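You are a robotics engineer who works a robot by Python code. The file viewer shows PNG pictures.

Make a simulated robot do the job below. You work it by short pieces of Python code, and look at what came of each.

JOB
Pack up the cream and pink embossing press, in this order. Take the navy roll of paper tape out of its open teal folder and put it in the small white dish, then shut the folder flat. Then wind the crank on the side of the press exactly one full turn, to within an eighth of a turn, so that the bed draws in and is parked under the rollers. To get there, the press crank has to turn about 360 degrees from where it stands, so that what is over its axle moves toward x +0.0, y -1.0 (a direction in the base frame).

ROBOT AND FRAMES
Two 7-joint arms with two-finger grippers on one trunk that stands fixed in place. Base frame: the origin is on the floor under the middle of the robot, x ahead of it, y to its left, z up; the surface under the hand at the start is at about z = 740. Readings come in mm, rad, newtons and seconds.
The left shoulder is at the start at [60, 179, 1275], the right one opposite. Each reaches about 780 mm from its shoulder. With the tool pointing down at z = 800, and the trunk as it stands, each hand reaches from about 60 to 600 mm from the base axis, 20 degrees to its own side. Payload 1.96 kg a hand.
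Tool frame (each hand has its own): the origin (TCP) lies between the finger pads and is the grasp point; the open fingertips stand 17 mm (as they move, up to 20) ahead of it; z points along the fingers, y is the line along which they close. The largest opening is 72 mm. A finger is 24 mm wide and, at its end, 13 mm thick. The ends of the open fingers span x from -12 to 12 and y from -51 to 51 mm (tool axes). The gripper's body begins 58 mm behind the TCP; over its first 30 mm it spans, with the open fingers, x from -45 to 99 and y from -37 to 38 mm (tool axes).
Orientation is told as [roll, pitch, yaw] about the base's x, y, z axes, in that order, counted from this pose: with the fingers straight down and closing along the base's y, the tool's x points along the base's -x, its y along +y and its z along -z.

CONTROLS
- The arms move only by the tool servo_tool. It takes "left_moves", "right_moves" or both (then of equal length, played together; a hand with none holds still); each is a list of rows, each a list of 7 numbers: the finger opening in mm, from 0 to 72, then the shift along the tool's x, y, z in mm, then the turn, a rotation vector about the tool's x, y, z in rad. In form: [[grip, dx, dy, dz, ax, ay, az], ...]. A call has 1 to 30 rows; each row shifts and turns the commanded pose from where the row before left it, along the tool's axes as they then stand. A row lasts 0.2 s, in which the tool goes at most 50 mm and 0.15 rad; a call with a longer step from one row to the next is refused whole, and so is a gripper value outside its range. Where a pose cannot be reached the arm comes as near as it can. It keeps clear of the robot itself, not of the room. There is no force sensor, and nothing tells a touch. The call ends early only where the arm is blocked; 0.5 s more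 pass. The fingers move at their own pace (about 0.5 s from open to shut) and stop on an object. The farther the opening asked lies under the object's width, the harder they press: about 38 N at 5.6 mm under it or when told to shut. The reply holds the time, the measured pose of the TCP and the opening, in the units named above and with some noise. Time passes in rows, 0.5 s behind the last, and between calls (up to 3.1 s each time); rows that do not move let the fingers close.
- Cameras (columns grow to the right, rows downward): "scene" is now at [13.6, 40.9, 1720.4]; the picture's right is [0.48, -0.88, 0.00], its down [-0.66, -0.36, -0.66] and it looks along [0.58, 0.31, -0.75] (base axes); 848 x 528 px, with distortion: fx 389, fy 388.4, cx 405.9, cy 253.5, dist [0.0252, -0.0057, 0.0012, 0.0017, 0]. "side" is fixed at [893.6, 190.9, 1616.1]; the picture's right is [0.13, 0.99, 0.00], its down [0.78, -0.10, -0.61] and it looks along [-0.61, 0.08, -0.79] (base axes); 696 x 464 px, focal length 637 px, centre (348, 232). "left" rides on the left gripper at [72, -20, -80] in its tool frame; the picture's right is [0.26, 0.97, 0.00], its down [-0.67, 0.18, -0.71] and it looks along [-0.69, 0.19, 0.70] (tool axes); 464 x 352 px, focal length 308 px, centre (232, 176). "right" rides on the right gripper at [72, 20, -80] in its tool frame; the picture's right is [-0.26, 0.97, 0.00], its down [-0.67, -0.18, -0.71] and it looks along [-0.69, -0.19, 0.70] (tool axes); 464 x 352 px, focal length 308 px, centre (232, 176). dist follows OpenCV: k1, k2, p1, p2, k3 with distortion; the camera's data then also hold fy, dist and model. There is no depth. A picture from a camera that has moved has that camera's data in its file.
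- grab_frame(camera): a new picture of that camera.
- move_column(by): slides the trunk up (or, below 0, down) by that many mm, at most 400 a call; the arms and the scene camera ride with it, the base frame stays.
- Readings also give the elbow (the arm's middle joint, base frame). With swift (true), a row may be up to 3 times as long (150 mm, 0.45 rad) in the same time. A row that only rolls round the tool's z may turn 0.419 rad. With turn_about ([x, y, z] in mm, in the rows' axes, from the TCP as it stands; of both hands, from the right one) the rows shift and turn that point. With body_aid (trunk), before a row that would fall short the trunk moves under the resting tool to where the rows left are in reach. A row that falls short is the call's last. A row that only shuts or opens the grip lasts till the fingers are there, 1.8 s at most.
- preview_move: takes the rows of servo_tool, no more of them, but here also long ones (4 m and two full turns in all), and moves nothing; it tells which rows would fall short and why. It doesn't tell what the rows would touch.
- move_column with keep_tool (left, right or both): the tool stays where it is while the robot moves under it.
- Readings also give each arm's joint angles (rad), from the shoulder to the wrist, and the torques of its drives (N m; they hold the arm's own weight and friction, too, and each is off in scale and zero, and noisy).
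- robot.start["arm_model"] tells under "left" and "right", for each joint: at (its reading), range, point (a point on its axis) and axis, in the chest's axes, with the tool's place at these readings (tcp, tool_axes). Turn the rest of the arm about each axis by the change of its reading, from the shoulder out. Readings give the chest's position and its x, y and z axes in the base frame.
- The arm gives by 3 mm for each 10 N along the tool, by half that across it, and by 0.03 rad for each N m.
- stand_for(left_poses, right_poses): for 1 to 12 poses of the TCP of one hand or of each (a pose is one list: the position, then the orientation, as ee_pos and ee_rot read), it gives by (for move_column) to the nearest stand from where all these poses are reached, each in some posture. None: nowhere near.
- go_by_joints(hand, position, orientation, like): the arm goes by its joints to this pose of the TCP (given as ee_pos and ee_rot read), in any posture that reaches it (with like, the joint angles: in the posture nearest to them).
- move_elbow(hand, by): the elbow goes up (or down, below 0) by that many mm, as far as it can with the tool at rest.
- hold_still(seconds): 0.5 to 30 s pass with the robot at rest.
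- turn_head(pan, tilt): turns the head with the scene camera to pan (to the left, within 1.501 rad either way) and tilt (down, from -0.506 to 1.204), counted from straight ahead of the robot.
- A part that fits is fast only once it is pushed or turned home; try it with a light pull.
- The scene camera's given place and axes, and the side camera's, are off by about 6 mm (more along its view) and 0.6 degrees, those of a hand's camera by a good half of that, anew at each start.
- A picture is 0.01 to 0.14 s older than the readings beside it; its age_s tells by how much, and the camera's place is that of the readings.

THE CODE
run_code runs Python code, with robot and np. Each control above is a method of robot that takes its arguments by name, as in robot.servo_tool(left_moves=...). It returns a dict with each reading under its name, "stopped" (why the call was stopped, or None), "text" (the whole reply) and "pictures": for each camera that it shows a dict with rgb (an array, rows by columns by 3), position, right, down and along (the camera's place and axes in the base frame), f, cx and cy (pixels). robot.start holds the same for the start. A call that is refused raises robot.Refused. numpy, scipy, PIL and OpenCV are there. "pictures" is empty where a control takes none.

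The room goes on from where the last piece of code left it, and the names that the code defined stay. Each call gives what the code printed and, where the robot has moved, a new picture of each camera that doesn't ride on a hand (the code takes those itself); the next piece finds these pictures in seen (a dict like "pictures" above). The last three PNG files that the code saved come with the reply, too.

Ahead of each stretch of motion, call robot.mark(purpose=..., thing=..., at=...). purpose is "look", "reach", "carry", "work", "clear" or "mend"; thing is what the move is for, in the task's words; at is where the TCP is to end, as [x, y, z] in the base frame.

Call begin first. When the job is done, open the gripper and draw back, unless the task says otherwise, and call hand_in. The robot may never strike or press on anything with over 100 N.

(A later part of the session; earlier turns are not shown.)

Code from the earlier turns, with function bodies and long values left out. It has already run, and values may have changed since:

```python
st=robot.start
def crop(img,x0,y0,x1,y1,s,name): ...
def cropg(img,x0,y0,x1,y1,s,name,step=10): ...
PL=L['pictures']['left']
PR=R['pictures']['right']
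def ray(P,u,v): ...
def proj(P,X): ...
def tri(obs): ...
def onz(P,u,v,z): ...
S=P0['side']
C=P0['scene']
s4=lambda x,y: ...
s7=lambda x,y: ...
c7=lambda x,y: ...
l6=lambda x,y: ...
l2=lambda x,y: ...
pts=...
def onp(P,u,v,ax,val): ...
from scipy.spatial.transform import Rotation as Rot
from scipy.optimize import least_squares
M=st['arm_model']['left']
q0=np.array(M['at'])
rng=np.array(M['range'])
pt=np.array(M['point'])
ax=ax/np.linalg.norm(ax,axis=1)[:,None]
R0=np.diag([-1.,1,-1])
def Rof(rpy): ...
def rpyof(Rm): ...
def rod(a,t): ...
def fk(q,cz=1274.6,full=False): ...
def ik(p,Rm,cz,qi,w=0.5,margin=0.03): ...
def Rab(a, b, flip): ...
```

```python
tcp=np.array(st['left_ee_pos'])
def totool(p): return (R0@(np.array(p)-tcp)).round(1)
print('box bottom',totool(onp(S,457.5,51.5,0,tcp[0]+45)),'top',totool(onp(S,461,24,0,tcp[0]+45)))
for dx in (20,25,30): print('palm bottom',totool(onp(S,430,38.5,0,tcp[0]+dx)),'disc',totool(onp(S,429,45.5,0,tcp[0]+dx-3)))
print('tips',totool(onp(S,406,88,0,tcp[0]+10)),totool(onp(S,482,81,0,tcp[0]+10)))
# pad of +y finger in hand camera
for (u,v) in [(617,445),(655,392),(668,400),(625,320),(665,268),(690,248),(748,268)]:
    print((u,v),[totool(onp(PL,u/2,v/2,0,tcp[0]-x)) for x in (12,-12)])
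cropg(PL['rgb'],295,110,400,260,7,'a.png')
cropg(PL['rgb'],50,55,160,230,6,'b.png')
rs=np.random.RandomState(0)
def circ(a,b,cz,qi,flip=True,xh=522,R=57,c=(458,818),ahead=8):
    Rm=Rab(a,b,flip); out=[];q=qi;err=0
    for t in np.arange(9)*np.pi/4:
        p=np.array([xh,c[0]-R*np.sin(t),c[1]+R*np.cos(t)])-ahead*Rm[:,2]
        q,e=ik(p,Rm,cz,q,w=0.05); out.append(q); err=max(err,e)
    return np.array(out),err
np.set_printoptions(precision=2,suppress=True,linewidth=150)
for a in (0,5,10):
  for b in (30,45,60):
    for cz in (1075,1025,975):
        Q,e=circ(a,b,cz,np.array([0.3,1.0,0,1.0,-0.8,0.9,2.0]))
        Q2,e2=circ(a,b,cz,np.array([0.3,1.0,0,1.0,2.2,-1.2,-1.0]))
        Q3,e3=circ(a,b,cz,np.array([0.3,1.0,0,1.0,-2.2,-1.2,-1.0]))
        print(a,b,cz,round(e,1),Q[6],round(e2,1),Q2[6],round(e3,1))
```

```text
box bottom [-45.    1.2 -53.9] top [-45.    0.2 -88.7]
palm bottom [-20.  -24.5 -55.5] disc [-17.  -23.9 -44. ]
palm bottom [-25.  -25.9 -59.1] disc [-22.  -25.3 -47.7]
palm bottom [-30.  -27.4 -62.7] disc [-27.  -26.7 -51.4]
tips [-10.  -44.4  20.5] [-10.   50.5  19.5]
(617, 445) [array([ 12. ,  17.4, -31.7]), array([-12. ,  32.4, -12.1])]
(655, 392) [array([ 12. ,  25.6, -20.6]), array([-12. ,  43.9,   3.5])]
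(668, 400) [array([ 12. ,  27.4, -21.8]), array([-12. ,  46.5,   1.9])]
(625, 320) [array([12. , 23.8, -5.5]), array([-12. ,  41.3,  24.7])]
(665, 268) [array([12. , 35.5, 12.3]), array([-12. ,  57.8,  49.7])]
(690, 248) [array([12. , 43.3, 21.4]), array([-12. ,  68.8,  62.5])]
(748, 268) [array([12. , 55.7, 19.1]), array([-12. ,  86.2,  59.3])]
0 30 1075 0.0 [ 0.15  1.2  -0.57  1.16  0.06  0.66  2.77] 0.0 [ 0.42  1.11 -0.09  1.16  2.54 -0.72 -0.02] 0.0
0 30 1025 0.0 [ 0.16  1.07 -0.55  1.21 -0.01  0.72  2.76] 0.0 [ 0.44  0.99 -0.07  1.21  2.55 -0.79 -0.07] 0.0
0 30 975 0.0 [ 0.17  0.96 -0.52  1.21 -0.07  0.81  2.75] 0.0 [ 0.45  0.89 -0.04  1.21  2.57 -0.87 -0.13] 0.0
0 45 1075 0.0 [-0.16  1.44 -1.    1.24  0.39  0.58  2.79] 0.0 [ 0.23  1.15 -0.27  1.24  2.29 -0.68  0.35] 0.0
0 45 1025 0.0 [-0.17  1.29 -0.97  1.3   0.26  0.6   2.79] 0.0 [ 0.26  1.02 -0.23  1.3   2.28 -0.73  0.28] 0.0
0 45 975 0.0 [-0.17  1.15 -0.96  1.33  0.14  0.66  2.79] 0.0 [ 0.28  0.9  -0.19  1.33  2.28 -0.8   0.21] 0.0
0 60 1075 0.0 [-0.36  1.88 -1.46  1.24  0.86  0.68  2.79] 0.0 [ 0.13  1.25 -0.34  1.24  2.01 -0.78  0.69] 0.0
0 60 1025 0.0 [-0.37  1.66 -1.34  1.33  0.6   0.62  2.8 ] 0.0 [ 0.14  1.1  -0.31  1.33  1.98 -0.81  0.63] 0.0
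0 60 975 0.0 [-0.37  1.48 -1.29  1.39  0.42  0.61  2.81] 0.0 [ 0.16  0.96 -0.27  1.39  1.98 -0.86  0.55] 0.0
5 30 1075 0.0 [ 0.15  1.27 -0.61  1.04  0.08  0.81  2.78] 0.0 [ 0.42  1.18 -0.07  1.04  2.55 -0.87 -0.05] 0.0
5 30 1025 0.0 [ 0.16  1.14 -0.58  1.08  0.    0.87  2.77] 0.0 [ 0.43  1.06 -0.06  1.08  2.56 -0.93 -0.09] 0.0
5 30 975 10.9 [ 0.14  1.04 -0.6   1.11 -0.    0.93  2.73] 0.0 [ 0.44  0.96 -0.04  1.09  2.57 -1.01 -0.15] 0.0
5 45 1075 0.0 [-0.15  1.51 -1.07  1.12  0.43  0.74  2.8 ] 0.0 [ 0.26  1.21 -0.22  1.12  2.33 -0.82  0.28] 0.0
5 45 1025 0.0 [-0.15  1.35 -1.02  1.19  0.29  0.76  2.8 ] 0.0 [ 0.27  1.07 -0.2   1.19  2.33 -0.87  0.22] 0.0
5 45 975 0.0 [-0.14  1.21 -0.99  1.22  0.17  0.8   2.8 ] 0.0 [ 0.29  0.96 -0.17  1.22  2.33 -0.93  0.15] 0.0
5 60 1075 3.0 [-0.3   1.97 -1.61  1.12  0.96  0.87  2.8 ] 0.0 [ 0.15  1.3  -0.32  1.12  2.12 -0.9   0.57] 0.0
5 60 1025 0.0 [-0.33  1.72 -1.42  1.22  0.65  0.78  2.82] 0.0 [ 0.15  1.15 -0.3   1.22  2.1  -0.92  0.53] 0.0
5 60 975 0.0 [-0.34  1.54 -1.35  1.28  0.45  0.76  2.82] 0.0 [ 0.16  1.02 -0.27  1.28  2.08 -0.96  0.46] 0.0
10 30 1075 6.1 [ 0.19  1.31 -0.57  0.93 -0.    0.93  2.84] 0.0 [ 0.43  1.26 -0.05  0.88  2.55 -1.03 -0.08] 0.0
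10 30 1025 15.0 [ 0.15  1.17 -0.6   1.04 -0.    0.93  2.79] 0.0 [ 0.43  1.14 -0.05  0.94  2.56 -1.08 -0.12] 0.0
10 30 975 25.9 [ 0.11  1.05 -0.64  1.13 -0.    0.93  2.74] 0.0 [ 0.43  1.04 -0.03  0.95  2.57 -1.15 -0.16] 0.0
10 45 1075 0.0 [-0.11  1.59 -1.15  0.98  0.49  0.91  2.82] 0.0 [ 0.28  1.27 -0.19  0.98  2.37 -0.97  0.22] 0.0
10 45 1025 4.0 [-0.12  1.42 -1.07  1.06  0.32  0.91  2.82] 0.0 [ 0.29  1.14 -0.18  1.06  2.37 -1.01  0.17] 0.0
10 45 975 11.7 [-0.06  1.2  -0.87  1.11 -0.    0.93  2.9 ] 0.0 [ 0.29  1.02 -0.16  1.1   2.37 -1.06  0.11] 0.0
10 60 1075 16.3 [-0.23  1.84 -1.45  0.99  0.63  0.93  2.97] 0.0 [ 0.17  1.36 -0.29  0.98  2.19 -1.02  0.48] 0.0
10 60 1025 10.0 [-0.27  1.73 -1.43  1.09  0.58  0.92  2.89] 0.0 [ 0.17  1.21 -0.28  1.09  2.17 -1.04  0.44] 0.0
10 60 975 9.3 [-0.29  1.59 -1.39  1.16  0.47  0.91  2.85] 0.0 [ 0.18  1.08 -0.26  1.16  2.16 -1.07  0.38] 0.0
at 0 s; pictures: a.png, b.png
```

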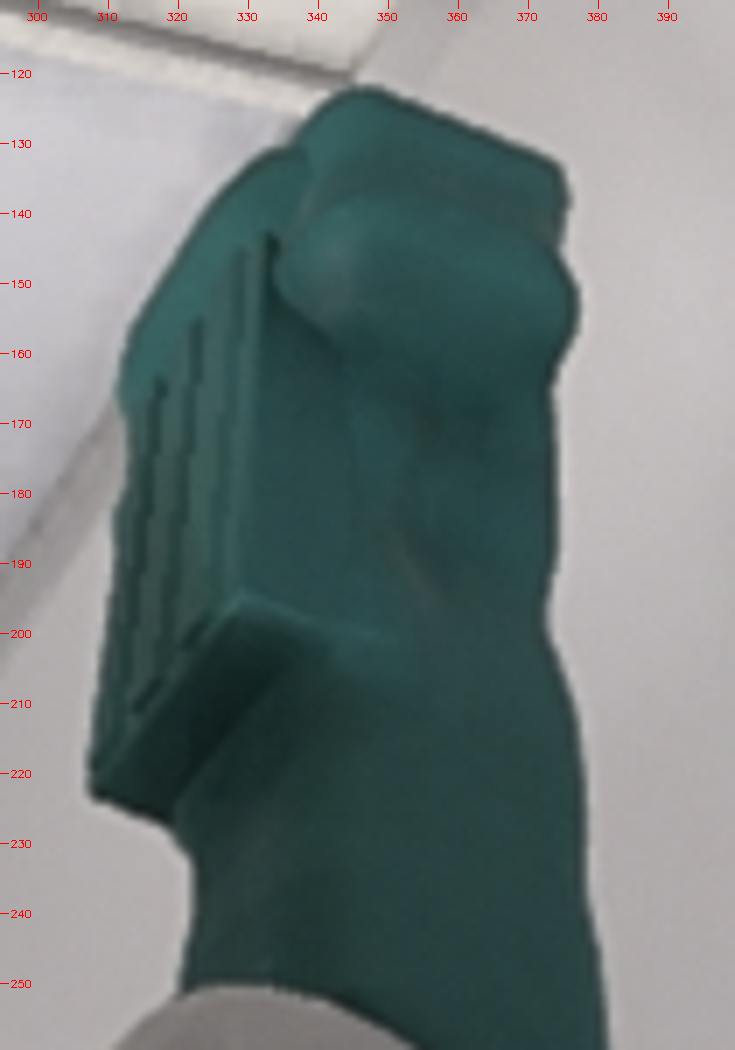

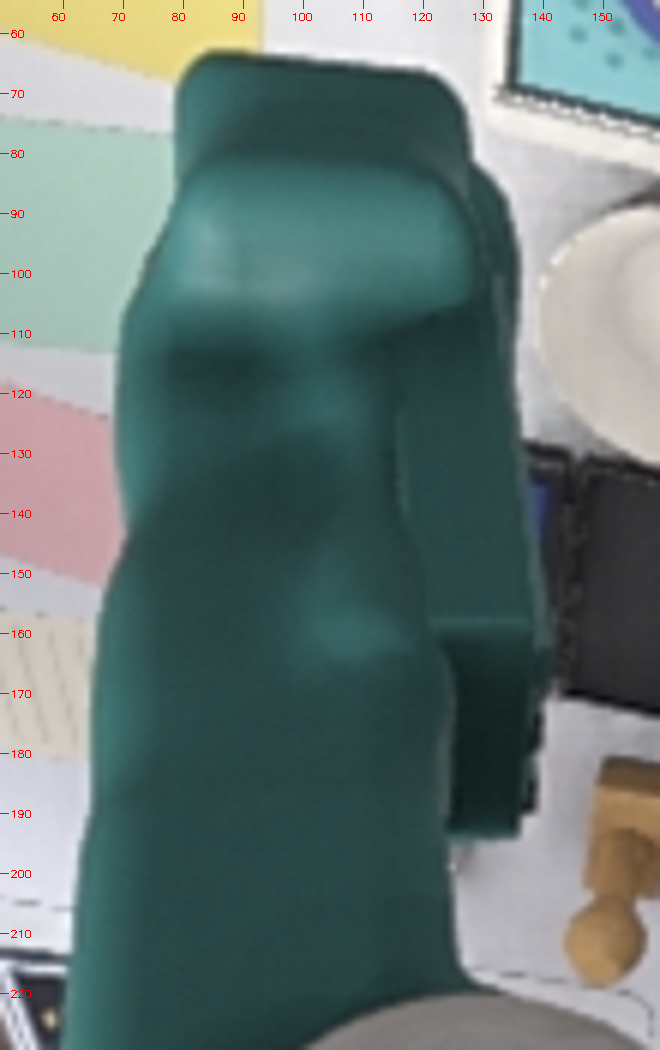

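```python
from scipy.spatial.transform import Slerp
from scipy.interpolate import PchipInterpolator, CubicSpline
cur={'p':np.array(st['left_ee_pos']),'R':Rof(st['left_ee_rot']),'g':72.}
def sync(r):
    cur['p']=np.array(r['left_ee_pos'],float);cur['R']=Rof(r['left_ee_rot'])
def torows(poses,p0=None,Rm0=None):
    p=cur['p'] if p0 is None else p0; Rm=cur['R'] if Rm0 is None else Rm0; rows=[]
    for (pn,Rn,g) in poses:
        rows.append([float(g)]+(Rm.T@(np.array(pn)-p)).tolist()+Rot.from_matrix(Rm.T@Rn).as_rotvec().tolist()); p=np.array(pn,float);Rm=Rn
    return rows
def spline(way,n,ease=True):
    # way: list of (p,R,g); smooth path from cur
    W=[(cur['p'],cur['R'],cur['g'])]+way
    Pp=np.array([w[0] for w in W],float); Rs=Rot.from_matrix([w[1] for w in W])
    d=np.maximum(np.linalg.norm(np.diff(Pp,axis=0),axis=1),1e-3)+np.array([100*(Rs[i].inv()*Rs[i+1]).magnitude() for i in range(len(W)-1)])
    s=np.r_[0,np.cumsum(d)]/d.sum()
    f=PchipInterpolator(s,Pp); sl=Slerp(s,Rs)
    t=np.arange(1,n+1)/n
    if ease: t=0.35*t+0.65*(0.5-0.5*np.cos(np.pi*t))
    t=np.clip(t,0,s[-1])
    return [(f(x),sl(x).as_matrix(),np.interp(x,s,[w[2] for w in W])) for x in t]
def show(r):
    print('stopped',r['stopped'],'t',r['time'],'pos',r['left_ee_pos'],'rot',r['left_ee_rot'],'w',r['left_width']);print(' q',r['left_joint angles'],'tau',r['left_joint torques'],'chest',r['chest position'])
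last={}
def play(poses,**k):
    r=robot.servo_tool(left_moves=torows(poses),**k)
    cur['p']=np.array(poses[-1][0],float);cur['R']=poses[-1][1];cur['g']=poses[-1][2]; last['r']=r
    show(r); return r
def prev(poses): print(robot.preview_move(left_moves=torows(poses))['text'])
Rt=Rab(-8,0,False)
for p in ([400,333,870],[400,333,820],[470,335,850],[537,336,830],[537,336,770]):
    print(p,*ik(np.array(p,float),Rt,1025,np.array([0.4,0.5,0,1.7,0,0.8,-0.4]),w=0.05))
path=spline([([399,332,1120],Rt,72)],6)
prev(path)
robot.mark(purpose='reach',thing='navy roll of paper tape',at=[399,332,820])
r=play(path)
PL1=robot.grab_frame(camera='left')['pictures']['left']
if r['stopped'] is None:
    r=robot.move_column(by=-250); show(r); print(r['right_ee_pos']); sync(r)
    PL2=robot.grab_frame(camera='left')['pictures']['left']
    crop(PL1['rgb'],0,0,464,352,2,'a.png');crop(PL2['rgb'],0,0,464,352,2,'b.png')
```

```text
[400, 333, 870] [ 0.48  0.32  0.03  2.11  0.09  0.59 -0.53] 1.310997568599444e-05
[400, 333, 820] [ 0.52  0.46  0.07  2.12  0.08  0.44 -0.53] 1.5203054469176399e-05
[470, 335, 850] [ 0.42  0.55  0.04  1.82  0.05  0.64 -0.43] 5.113006270350059e-06
[537, 336, 830] [ 0.36  0.78  0.03  1.49  0.03  0.74 -0.36] 6.328010448289118e-06
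[537, 336, 770] [ 0.36  0.92  0.03  1.46  0.03  0.62 -0.37] 7.020633008777696e-06
every row is in reach
stopped None t 2.5 pos [396.0, 330.5, 1121.3] rot [-0.003, -0.139, 0.0] w 72.1
 q [0.513, 0.3, 0.059, 2.128, 0.084, 0.592, -0.524] tau [-0.2, -8.33, 0.42, -4.89, -0.07, -0.04, -0.06] chest [1.5, 0.1, 1274.6]
stopped None t 6.1 pos [396.0, 329.9, 871.5] rot [-0.003, -0.139, -0.001] w 72.1
 q [0.515, 0.307, 0.063, 2.126, 0.08, 0.586, -0.522] tau [0.27, -8.47, 0.44, -4.35, 0.03, -0.18, -0.08] chest [1.7, 0.2, 1028.1]
[341.3, 2.3, 945.3]
at 6 s; pictures: scene, side, a.png, b.png
```

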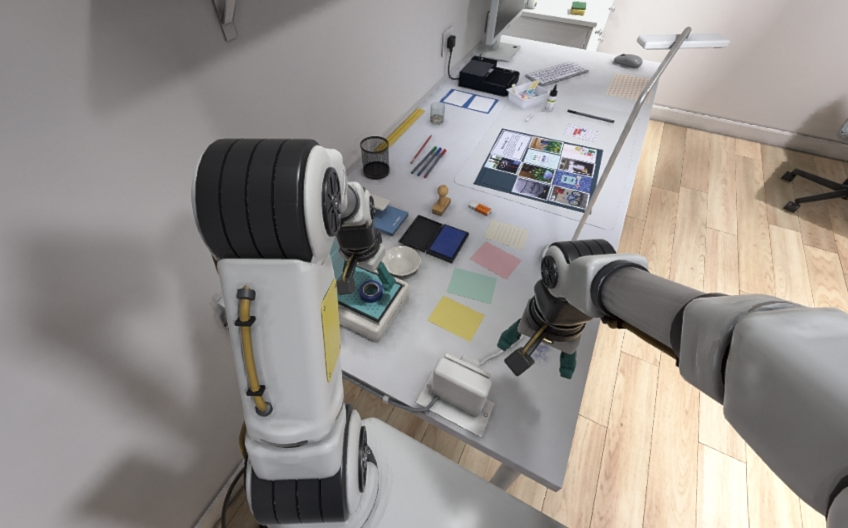

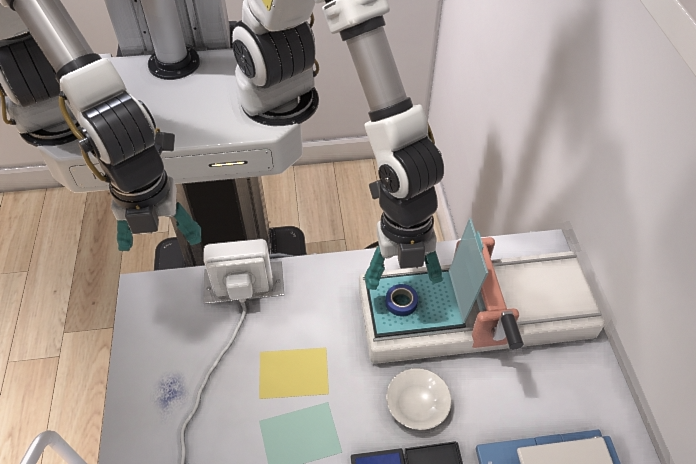

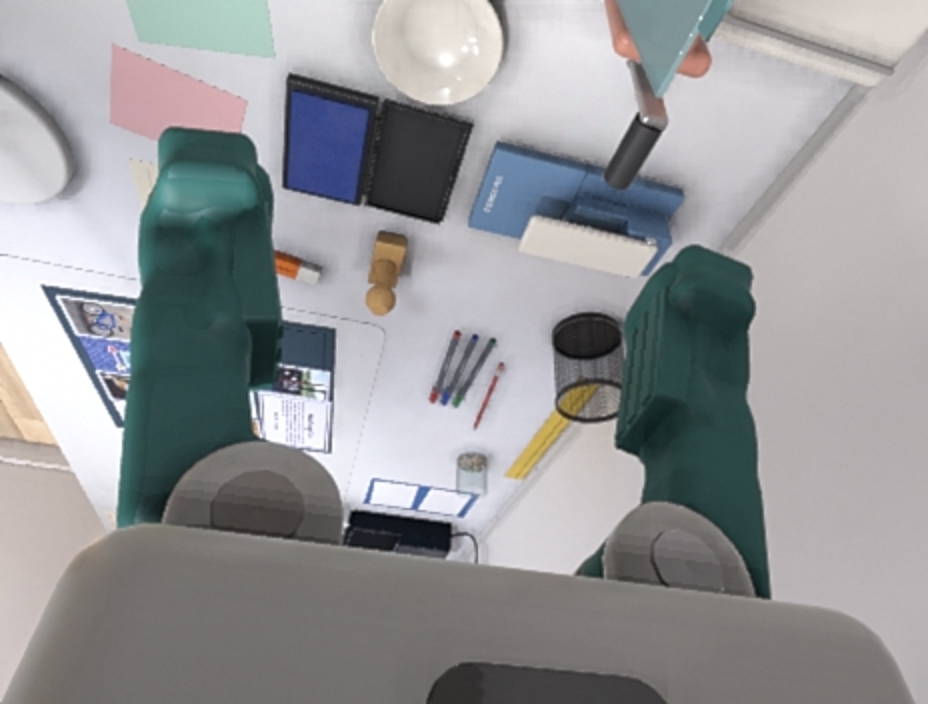

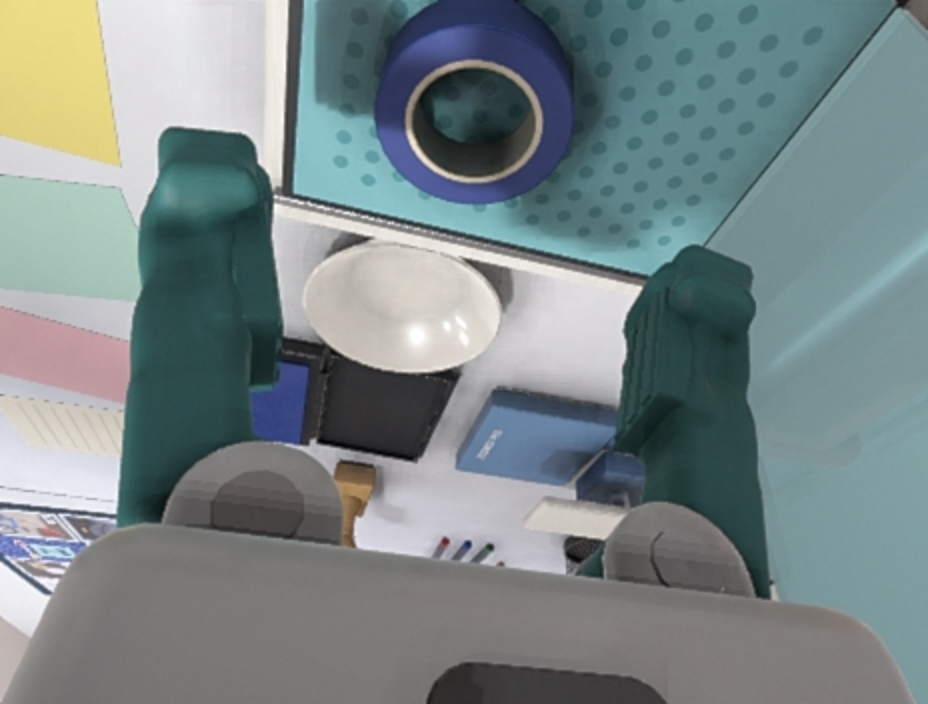

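```python
C2=seen['scene'];S2=seen['side']
for P in (PL,PL1,PL2,C2): print(P['position'],P['along'],P['right'])
cropg(PL2['rgb'],130,0,340,200,5,'a.png')
cropg(PL1['rgb'],130,0,380,150,5,'b.png')
cropg(C2['rgb'],335,200,535,350,6,'c.png')
```

```text
[ 209.4  364.5 1211. ] [ 0.69  0.19 -0.7 ] [-0.26  0.97 -0.  ]
[ 313.5  312.2 1189.9] [ 0.78  0.18 -0.6 ] [-0.26  0.97 -0.04]
[314.7 312.4 941.6] [ 0.78  0.18 -0.6 ] [-0.26  0.97 -0.04]
[  13.9   40.6 1473.1] [ 0.58  0.31 -0.75] [ 0.48 -0.88  0.  ]
at 6 s; pictures: a.png, b.png, c.png
```

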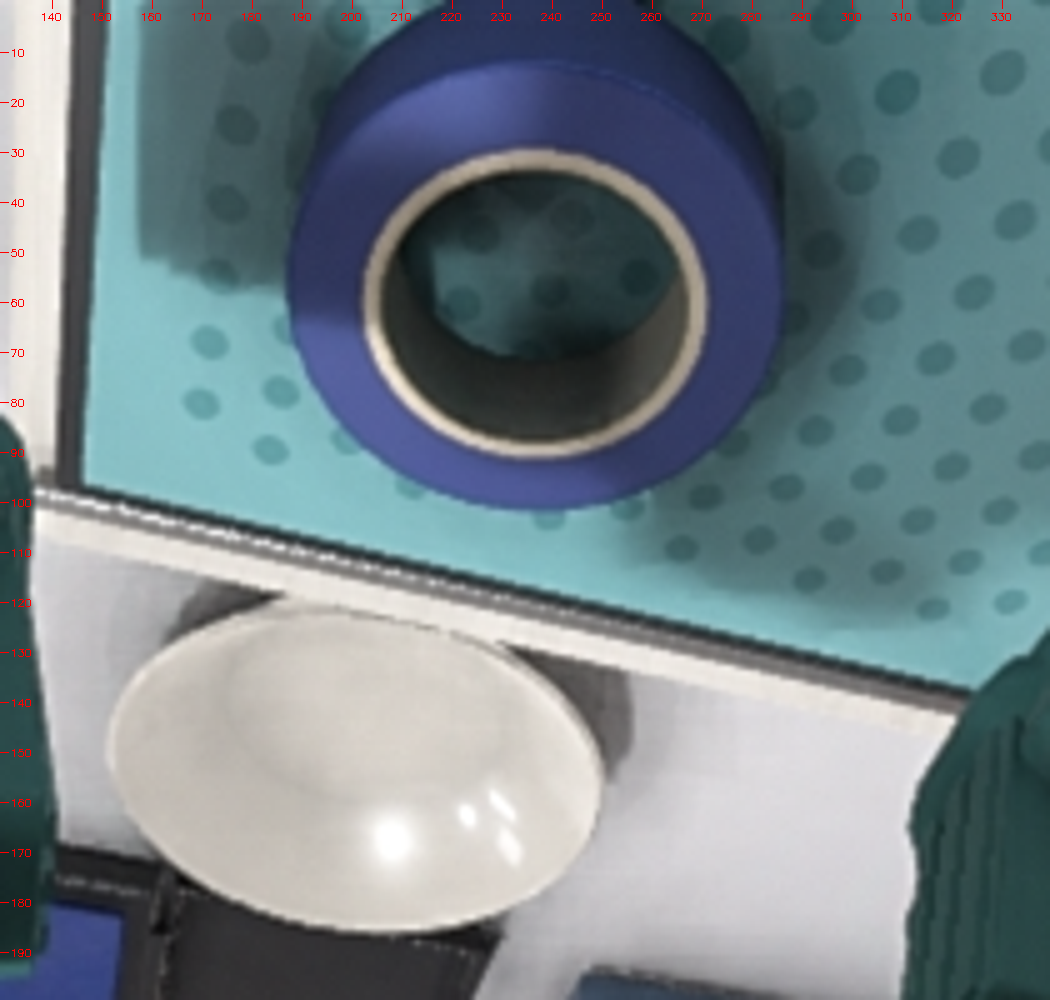

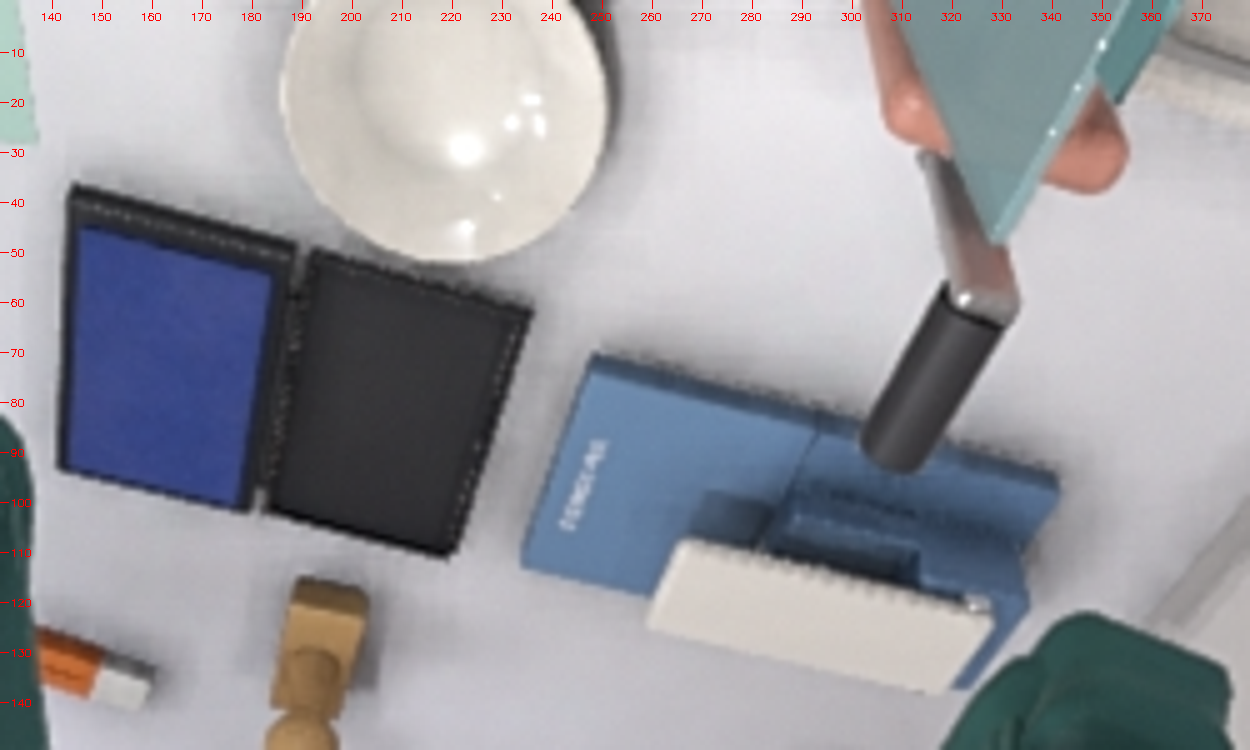

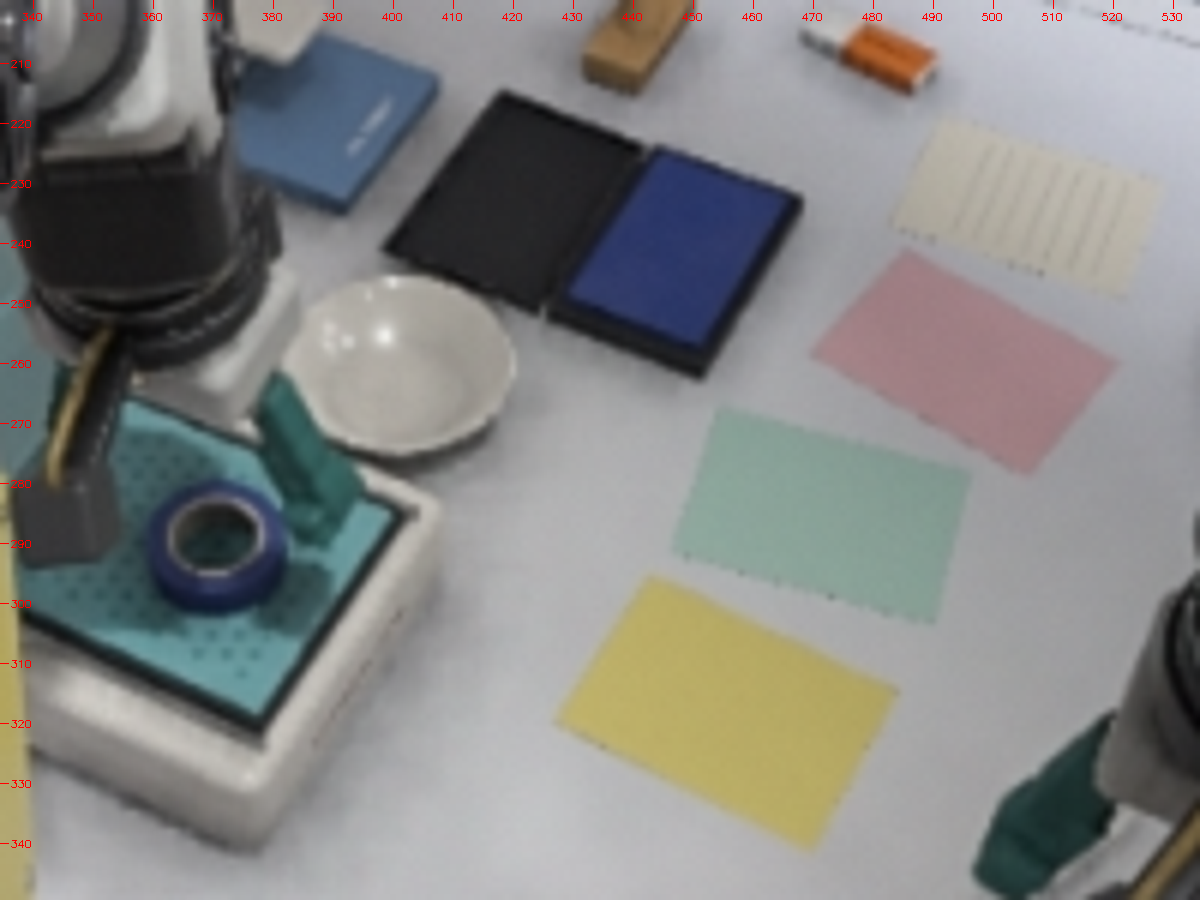

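```python
a5=lambda x,y:(PL2,130+x/5,y/5); b5=lambda x,y:(PL1,130+x/5,y/5); c6=lambda x,y:(C2,335+x/6,200+y/6)
m2=lambda x,y:(PL2,x/2,y/2); n2=lambda x,y:(PL1,x/2,y/2); r2=lambda x,y:(PR,x/2,y/2)
for P,n in ((S,'side'),(C,'scene'),(C2,'scene'),(PL,'left'),(PL1,'left'),(PL2,'left'),(PR,'right')): P['cam']=n
F={
'y++':[(S,328,393),c7(960,620),c6(650,573),m2(121,166),r2(773,38)],
'y-+':[(S,327,348),c7(868,770),c6(555,721)],
'y+-':[(S,260,398),c6(898,690),l2(51,106),r2(643,64)],
'y--':[(S,260,351.5),c7(1105,905),c6(812,851),l2(38,8)],
'g-+':[(S,328.5,403.5),c7(980,592),c6(672,553),m2(121,187),r2(767,55)],
'g++':[(S,342,453),c7(1031,435),c6(717,406),n2(274,56),r2(773,136)],
'g--':[(S,260,421),c6(935,624),l2(57,144),r2(643,103)],
'p--':[c6(1030,476),n2(111,44),l2(64,225),r2(638,186)],
'p+-':[c6(1118,364),n2(110,120),l2(62,282),r2(630,250)],
'p-+':[c6(811,354),n2(247,101)],
'b--':[c6(697,347),c7(1003,377),b5(79,226)],
'b-+':[c6(566,297),c7(880,320),b5(271,268),a5(123,915)],
'b++':[c6(668,150),b5(240,505),m2(301,443),r2(851,222)],
'k++':[c6(503,90),c7(820,87),b5(452,559),m2(417,461),l6(345,1068)],
'k-+':[c6(383,248),c7(700,262),b5(534,312),a5(500,935),l6(396,835)],
'fold+x':[s4(149,537),c7(714,575),l6(100,414),a5(82,483),c6(394,512)],
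'fold-x':[s4(110,320),c7(584,793),c6(256,710)],
'hinge-x':[s4(437,288),c7(287,635),l6(735,165),m2(900,10)],
'hinge+x':pts['hinge +x'],
'lidtop+x':[s7(332,436),c7(355,235),l6(676,886),b5(997,244)],
'lidtop-x':pts['lidtop -x'],
'tab+x':[s7(302,258),l6(726,798),b5(1118,103)],
'tab-x':pts['tab -x'],
'tape':[s4(248,389),c7(544,607),l6(301,297),a5(536,311),c6(216,536)],
'dish':[s4(315,796),c7(717,398),l6(279,671),a5(357,773),b5(446,112),c6(399,364)],
'hend':[(S,516.2,345.8),l6(683,1020),b5(892,447)],
'armtop':[(S,507,312.5),l6(738,890),b5(985,298),c7(368,205)],
'punch lever':[s4(712,992),c7(608,78),b5(683,540),m2(543,499)],
'punch lever2':[b5(647,628),m2(524,527),l2(417,382)],
}
def corr(P,X):
    d=X[P['cam']]; B=np.array([P['right'],P['down'],P['along']]).T
    U,_,Vt=np.linalg.svd(B);B=U@Vt
    B2=B@Rot.from_rotvec(d[3:]).as_matrix()
    Q=dict(P);Q['position']=np.array(P['position'])+B@d[:3];Q['right'],Q['down'],Q['along']=B2.T
    return Q
cams=['side','scene','left','right'];sig={'side':(5,.008),'scene':(5,.008),'left':(2.5,.0045),'right':(2.5,.0045)}
def BA(F):
    names=list(F);X0=np.array([tri(F[n])[0] for n in names])
    def res(v):
        X={c:v[6*i:6*i+6] for i,c in enumerate(cams)};Pn=v[24:].reshape(-1,3);out=[];cache={}
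        for c in cams: out+=list(X[c][:3]/sig[c][0])+list(X[c][3:]/sig[c][1])
        for n,p in zip(names,Pn):
            for P,u,w in F[n]:
                if id(P) not in cache: cache[id(P)]=corr(P,X)
                out+=list((proj(cache[id(P)],p)-[u,w])/0.7)
        return np.array(out)
    r=least_squares(res,np.r_[np.zeros(24),X0.ravel()],loss='soft_l1',x_scale=np.r_[np.tile([1,1,1,.002,.002,.002],4),np.ones(X0.size)])
    X={c:r.x[6*i:6*i+6] for i,c in enumerate(cams)};Pn=dict(zip(names,r.x[24:].reshape(-1,3)))
    for c in cams: print(c,X[c][:3],np.degrees(X[c][3:]))
    for n in names: print(n,Pn[n].round(1),[float(np.linalg.norm(proj(corr(P,X),Pn[n])-[u,w]).round(1)) for P,u,w in F[n]])
    return X,Pn
X,Pn=BA(F)
```

```text
side [-2.93 -0.65  2.41] [ 0.06  0.04 -0.02]
scene [-1.06  1.31 10.37] [0.08 0.2  0.47]
left [-0.98  3.49  1.36] [-0.09  0.19 -0.19]
right [ 0.54 -1.21  3.08] [ 0.03 -0.04 -0.19]
y++ [505.5 211.5 740.4] [1.6, 0.8, 0.3, 0.4, 0.6]
y-+ [431.8 215.1 739. ] [0.3, 0.2, 0.3]
y+- [500.1 110.3 740.8] [0.5, 0.2, 0.2, 0.6]
y-- [426.4 114.8 741.3] [0.5, 0.6, 0.6, 0.5]
g-+ [519.7 208.6 737.8] [0.2, 0.0, 0.3, 0.1, 0.6]
g++ [593.3 219.3 739.1] [0.3, 0.2, 0.8, 1.0, 1.0]
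g-- [534.  108.4 739.9] [0.7, 0.3, 0.3, 0.5]
p-- [617.6  99.2 738.8] [0.4, 0.2, 0.4, 1.0]
p+- [689.5  85.8 739.1] [0.5, 0.8, 0.6, 0.6]
p-+ [637.1 198.6 737.9] [0.0, 0.0]
b-- [604.2 236.6 756.6] [0.3, 0.6, 0.4]
b-+ [605.  295.4 753.1] [0.4, 0.3, 0.6, 0.4]
b++ [703.8 296.8 750.2] [1.3, 0.4, 0.5, 0.6]
k++ [710.8 377.4 745.7] [0.2, 0.2, 0.6, 0.4, 0.4]
k-+ [602.6 379.3 741.8] [0.4, 0.2, 0.3, 0.1, 0.4]
fold+x [449.1 288.6 796.4] [0.1, 0.1, 0.3, 0.1, 0.2]
fold-x [354.4 288.7 797.2] [0.4, 0.6, 0.8]
hinge-x [355.9 417.  797.3] [0.6, 1.0, 1.0, 0.4]
hinge+x [448.  415.9 798.6] [0.4, 0.3, 0.3]
lidtop+x [447.4 429.5 926.3] [0.1, 0.8, 0.3, 0.1]
lidtop-x [355.8 429.4 925.6] [0.1, 2.6, 0.4]
tab+x [414.3 430.4 938.1] [0.2, 0.5, 0.3]
tab-x [386.2 430.1 935. ] [1.0, 0.6]
tape [401.2 332.3 812.1] [0.1, 0.3, 0.2, 0.1, 0.1]
dish [538.1 335.5 757.7] [0.2, 0.2, 0.1, 0.5, 0.5, 0.4]
hend [530.1 455.1 873.7] [0.3, 1.7, 0.8]
armtop [483.4 454.8 879. ] [0.1, 0.3, 0.5, 0.4]
punch lever [635.4 441.9 795.5] [0.7, 0.3, 0.2, 1.0]
punch lever2 [674.8 443.  797.9] [0.3, 0.1, 0.7]
at 6 s; pictures: none, as the robot has not moved
```

```python
def K(o): return (corr(o[0],X),o[1],o[2])
for o in [a5(288,280),a5(783,280),a5(535,60),a5(540,511)]:
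    p=onz(*K(o),812.1); print('tape r',np.linalg.norm(p[:2]-Pn['tape'][:2]).round(1),p)
for z in (796,797,798):
    p=onz(*K(a5(530,362)),z); print('inner bottom',z,np.linalg.norm(p[:2]-Pn['tape'][:2]).round(1))
p=onz(*K(a5(535,441)),812.1); print('inner top',np.linalg.norm(p[:2]-Pn['tape'][:2]).round(1))
for o in [a5(107,745),a5(603,770),a5(370,932),b5(280,100),b5(609,120),b5(440,263)]:
    p=onz(*K(o),757.7); print('dish r',np.linalg.norm(p[:2]-Pn['dish'][:2]).round(1))
for z in (741,743,745,747):
    print(z,[np.linalg.norm(onz(*K(o),z)[:2]-Pn['dish'][:2]).round(1) for o in [a5(225,690),a5(505,730),a5(360,803),s4(233,815),s4(315,742),s4(315,882),c6(400,432)]])
def enh(img,x0,y0,x1,y1,s,name,lo,hi):
    im=np.clip((img.astype(float)-lo)/(hi-lo),0,1)*255; cropg(im.astype(np.uint8),x0,y0,x1,y1,s,name)
enh(S['rgb'],378,360,460,440,10,'a.png',140,240)
enh(PL2['rgb'],145,110,265,195,8,'b.png',170,245)
```

```text
tape r 23.6 [404.7 308.9 812.1]
tape r 23.3 [391.4 353.4 812.1]
tape r 23.4 [378.7 325.7 812.1]
tape r 24.2 [424.3 339.3 812.1]
inner bottom 796 16.8
inner bottom 797 16.1
inner bottom 798 15.4
inner top 15.0
dish r 46.1
dish r 45.5
dish r 51.1
dish r 46.6
dish r 46.6
dish r 47.3
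741 [np.float64(27.1), np.float64(27.0), np.float64(28.5), np.float64(28.1), np.float64(28.4), np.float64(24.6), np.float64(19.9)]
743 [np.float64(27.0), np.float64(26.8), np.float64(26.1), np.float64(28.3), np.float64(27.4), np.float64(25.4), np.float64(21.6)]
745 [np.float64(26.9), np.float64(26.8), np.float64(23.6), np.float64(28.6), np.float64(26.6), np.float64(26.2), np.float64(23.2)]
747 [np.float64(27.1), np.float64(27.0), np.float64(21.2), np.float64(28.7), np.float64(25.6), np.float64(27.0), np.float64(24.8)]
at 6 s; pictures: a.png, b.png
```

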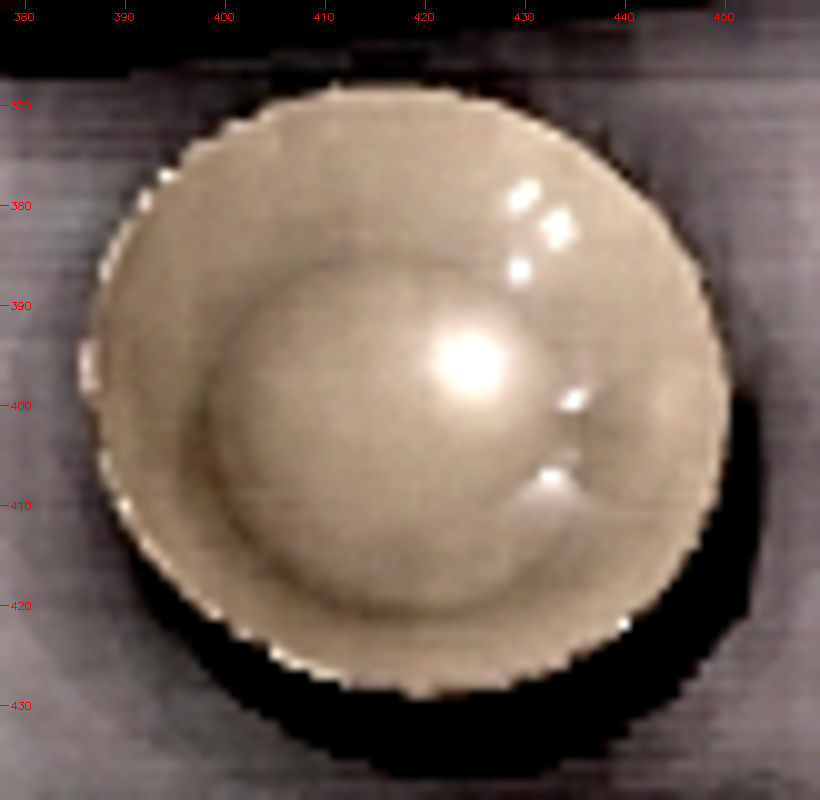

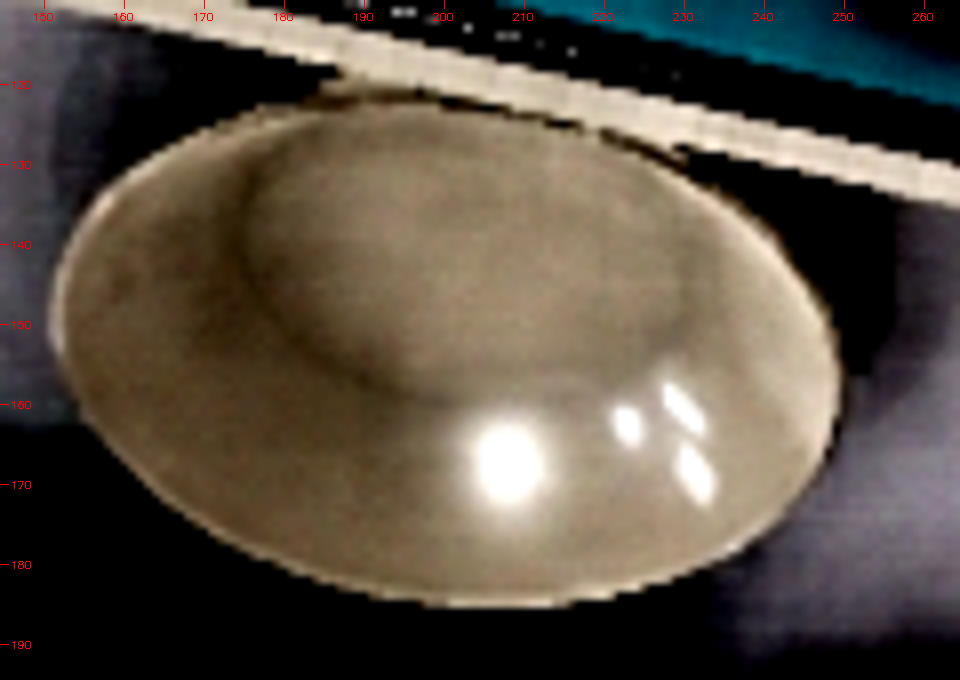

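```python
robot.mark(purpose='reach',thing='navy roll of paper tape',at=[399.5,332.3,822])
path=spline([([399,332,845],Rt,68),([399.5,332.3,822],Rt,64)],5)
r=play(path)
PL3=robot.grab_frame(camera='left')['pictures']['left'];PL3['cam']='left'
crop(PL3['rgb'],0,0,464,352,2,'a.png')
S3=robot.grab_frame(camera='side')['pictures']['side']
cropg(S3['rgb'],350,240,470,350,8,'b.png')
```

```text
stopped None t 8.0 pos [399.3, 333.2, 822.1] rot [0.002, -0.138, -0.002] w 68.0
 q [0.51, 0.461, 0.059, 2.114, 0.075, 0.443, -0.525] tau [0.54, -9.33, 0.44, -4.15, 0.07, -0.07, -0.09] chest [1.7, 0.2, 1028.0]
at 8 s; pictures: scene, side, a.png, b.png
```

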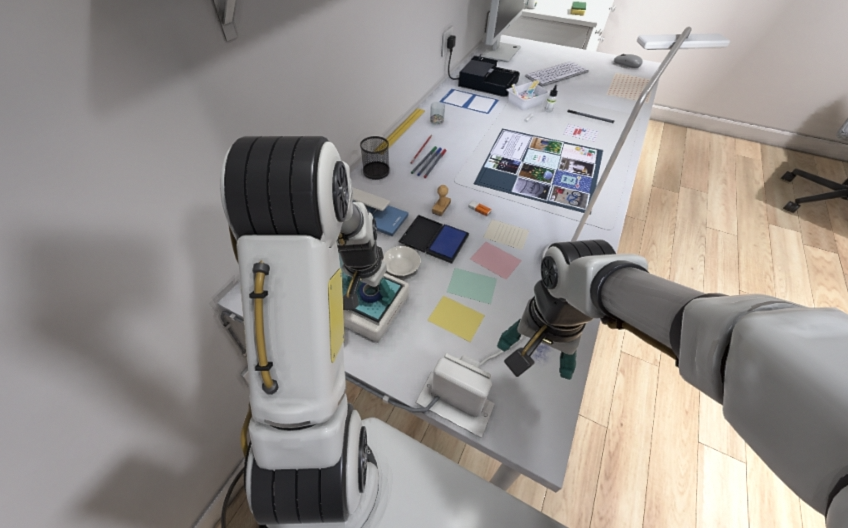

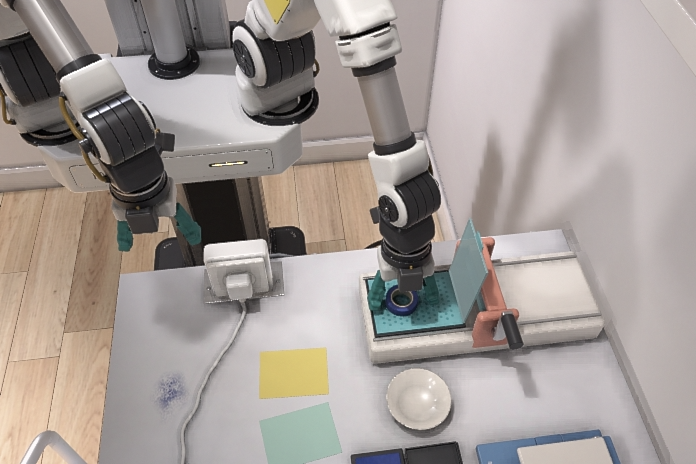

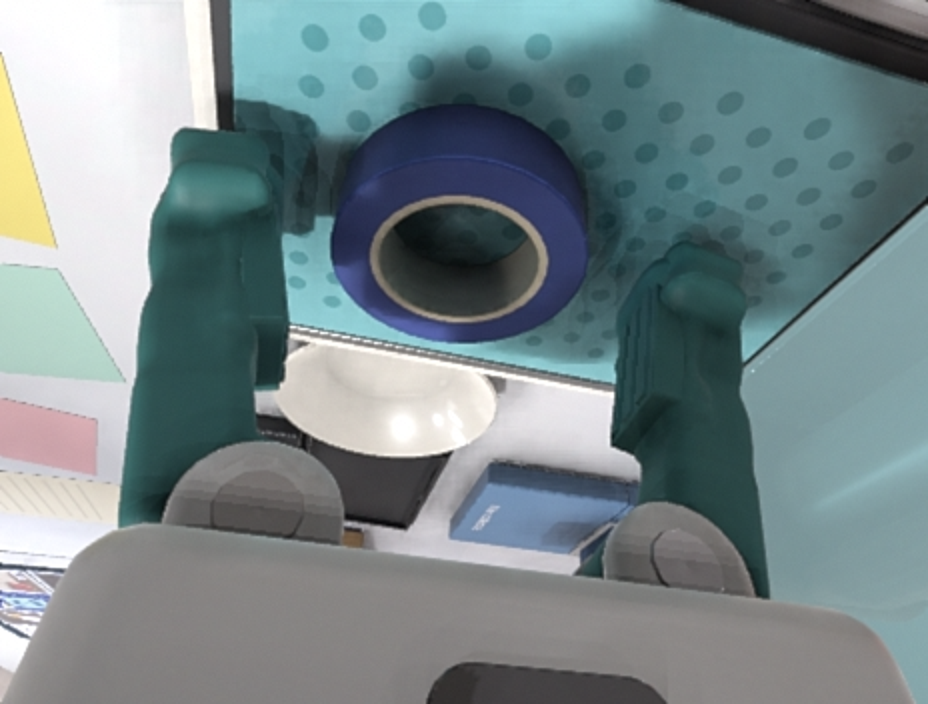

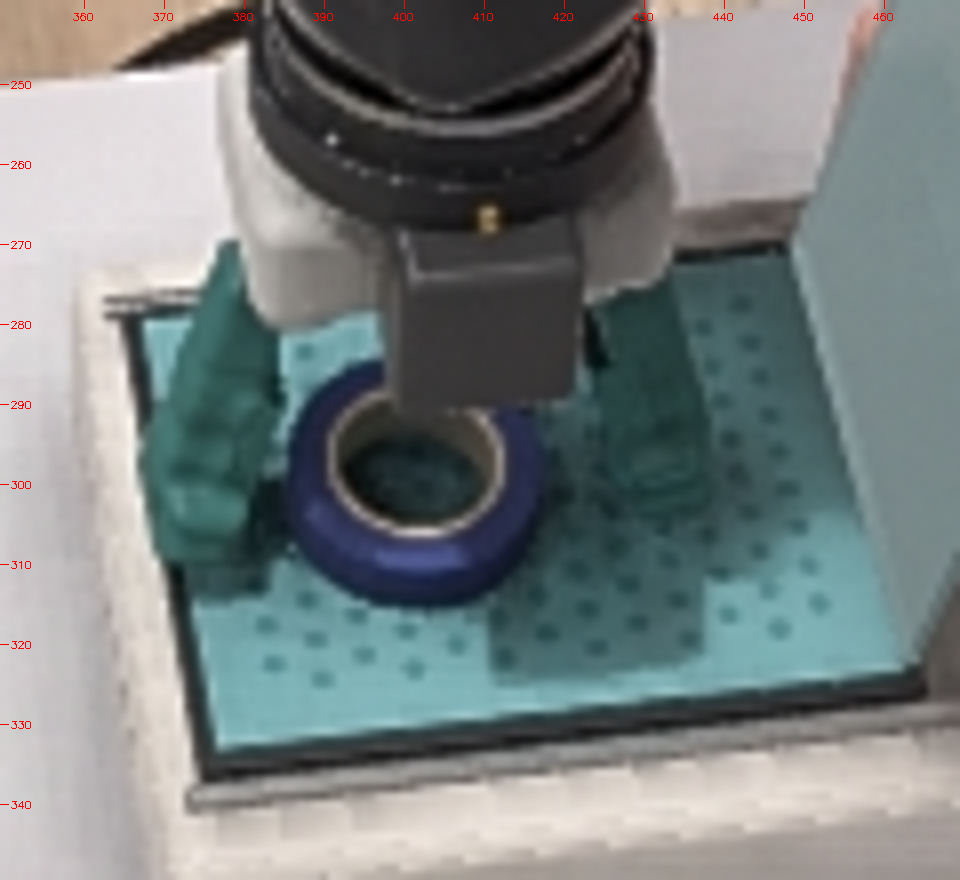

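```python
print(proj(corr(PL3,X),Pn['tape'])*2, tri([K(a5(536,311)),K((PL3,459/2,263/2)),K(s4(248,389))]))
r=play([(cur['p'],cur['R'],38.)])
PL4=robot.grab_frame(camera='left')['pictures']['left'];PL4['cam']='left'
crop(PL4['rgb'],0,0,464,352,2,'a.png')
```

```text
[468.1  264.04] (array([401.3, 331.7, 812.1]), [[-1.1, 0.1], [3.1, 0.5], [-0.4, 0.1]])
stopped None t 9.1 pos [399.7, 332.8, 822.1] rot [0.002, -0.14, -0.002] w 45.8
 q [0.51, 0.461, 0.061, 2.114, 0.077, 0.442, -0.527] tau [0.07, -9.37, 0.18, -3.74, -0.03, -0.12, -0.1] chest [1.7, 0.2, 1028.0]
at 9 s; pictures: scene, side, a.png
```

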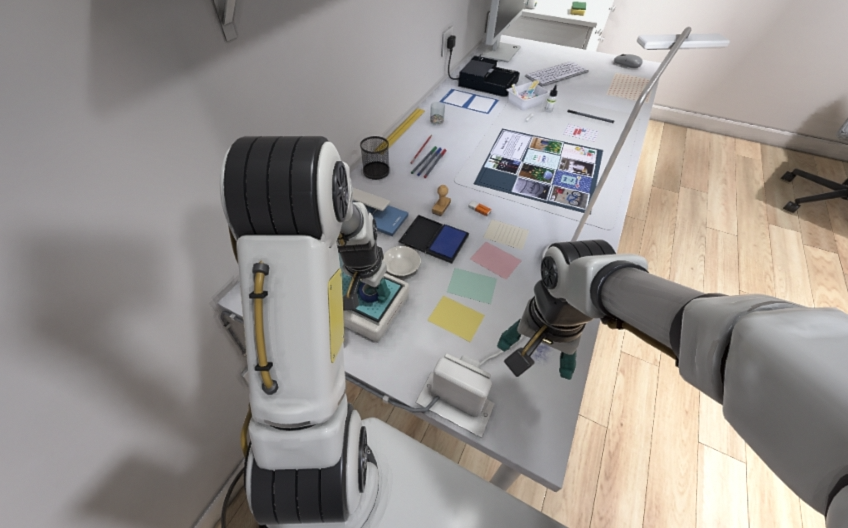

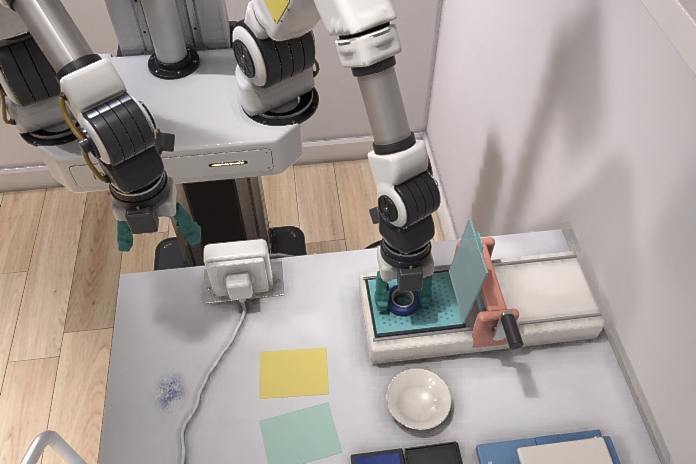

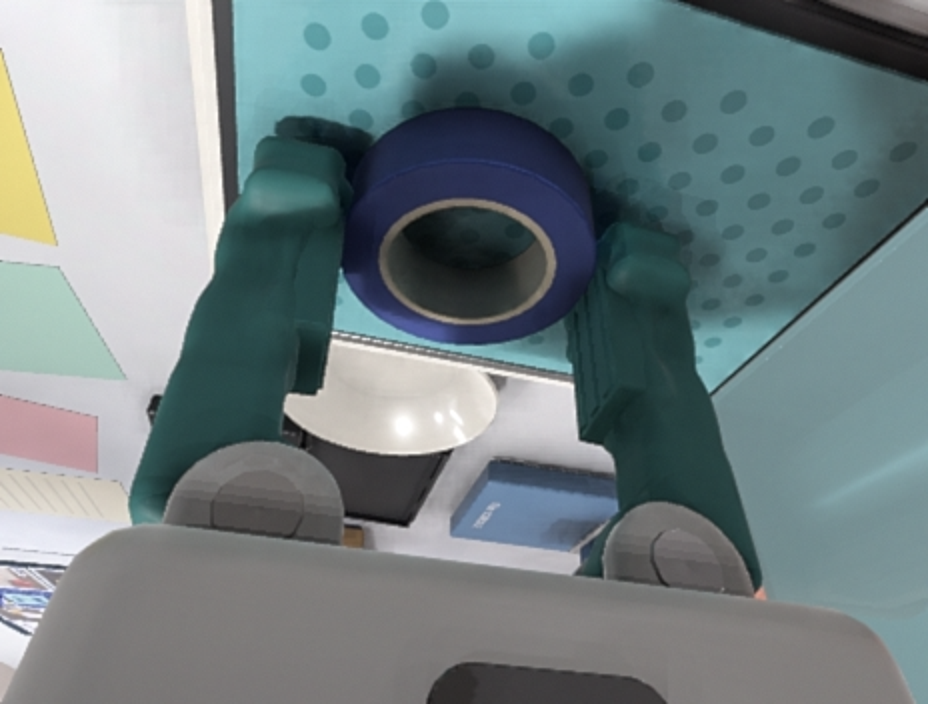

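```python
robot.mark(purpose='carry',thing='navy roll of paper tape',at=[536.4,335.5,772])
path=spline([([402,332.4,843],Rt,38),([450,333.5,852],Rt,38),([505,335,845],Rt,38),([533,335.5,818],Rt,38),([536.4,335.5,788],Rt,38)],12)
r=play(path)
PL5=robot.grab_frame(camera='left')['pictures']['left'];PL5['cam']='left'
crop(PL5['rgb'],0,0,464,352,2,'a.png')
S3=robot.grab_frame(camera='side')['pictures']['side']
cropg(S3['rgb'],360,330,480,440,8,'b.png')
```

```text
stopped None t 11.9 pos [535.9, 335.8, 788.0] rot [0.002, -0.138, -0.002] w 45.8
 q [0.361, 0.88, 0.035, 1.48, 0.03, 0.649, -0.365] tau [0.45, -13.46, 0.4, -4.57, 0.01, -0.17, -0.15] chest [0.9, 0.7, 1028.2]
at 12 s; pictures: scene, side, a.png, b.png
```

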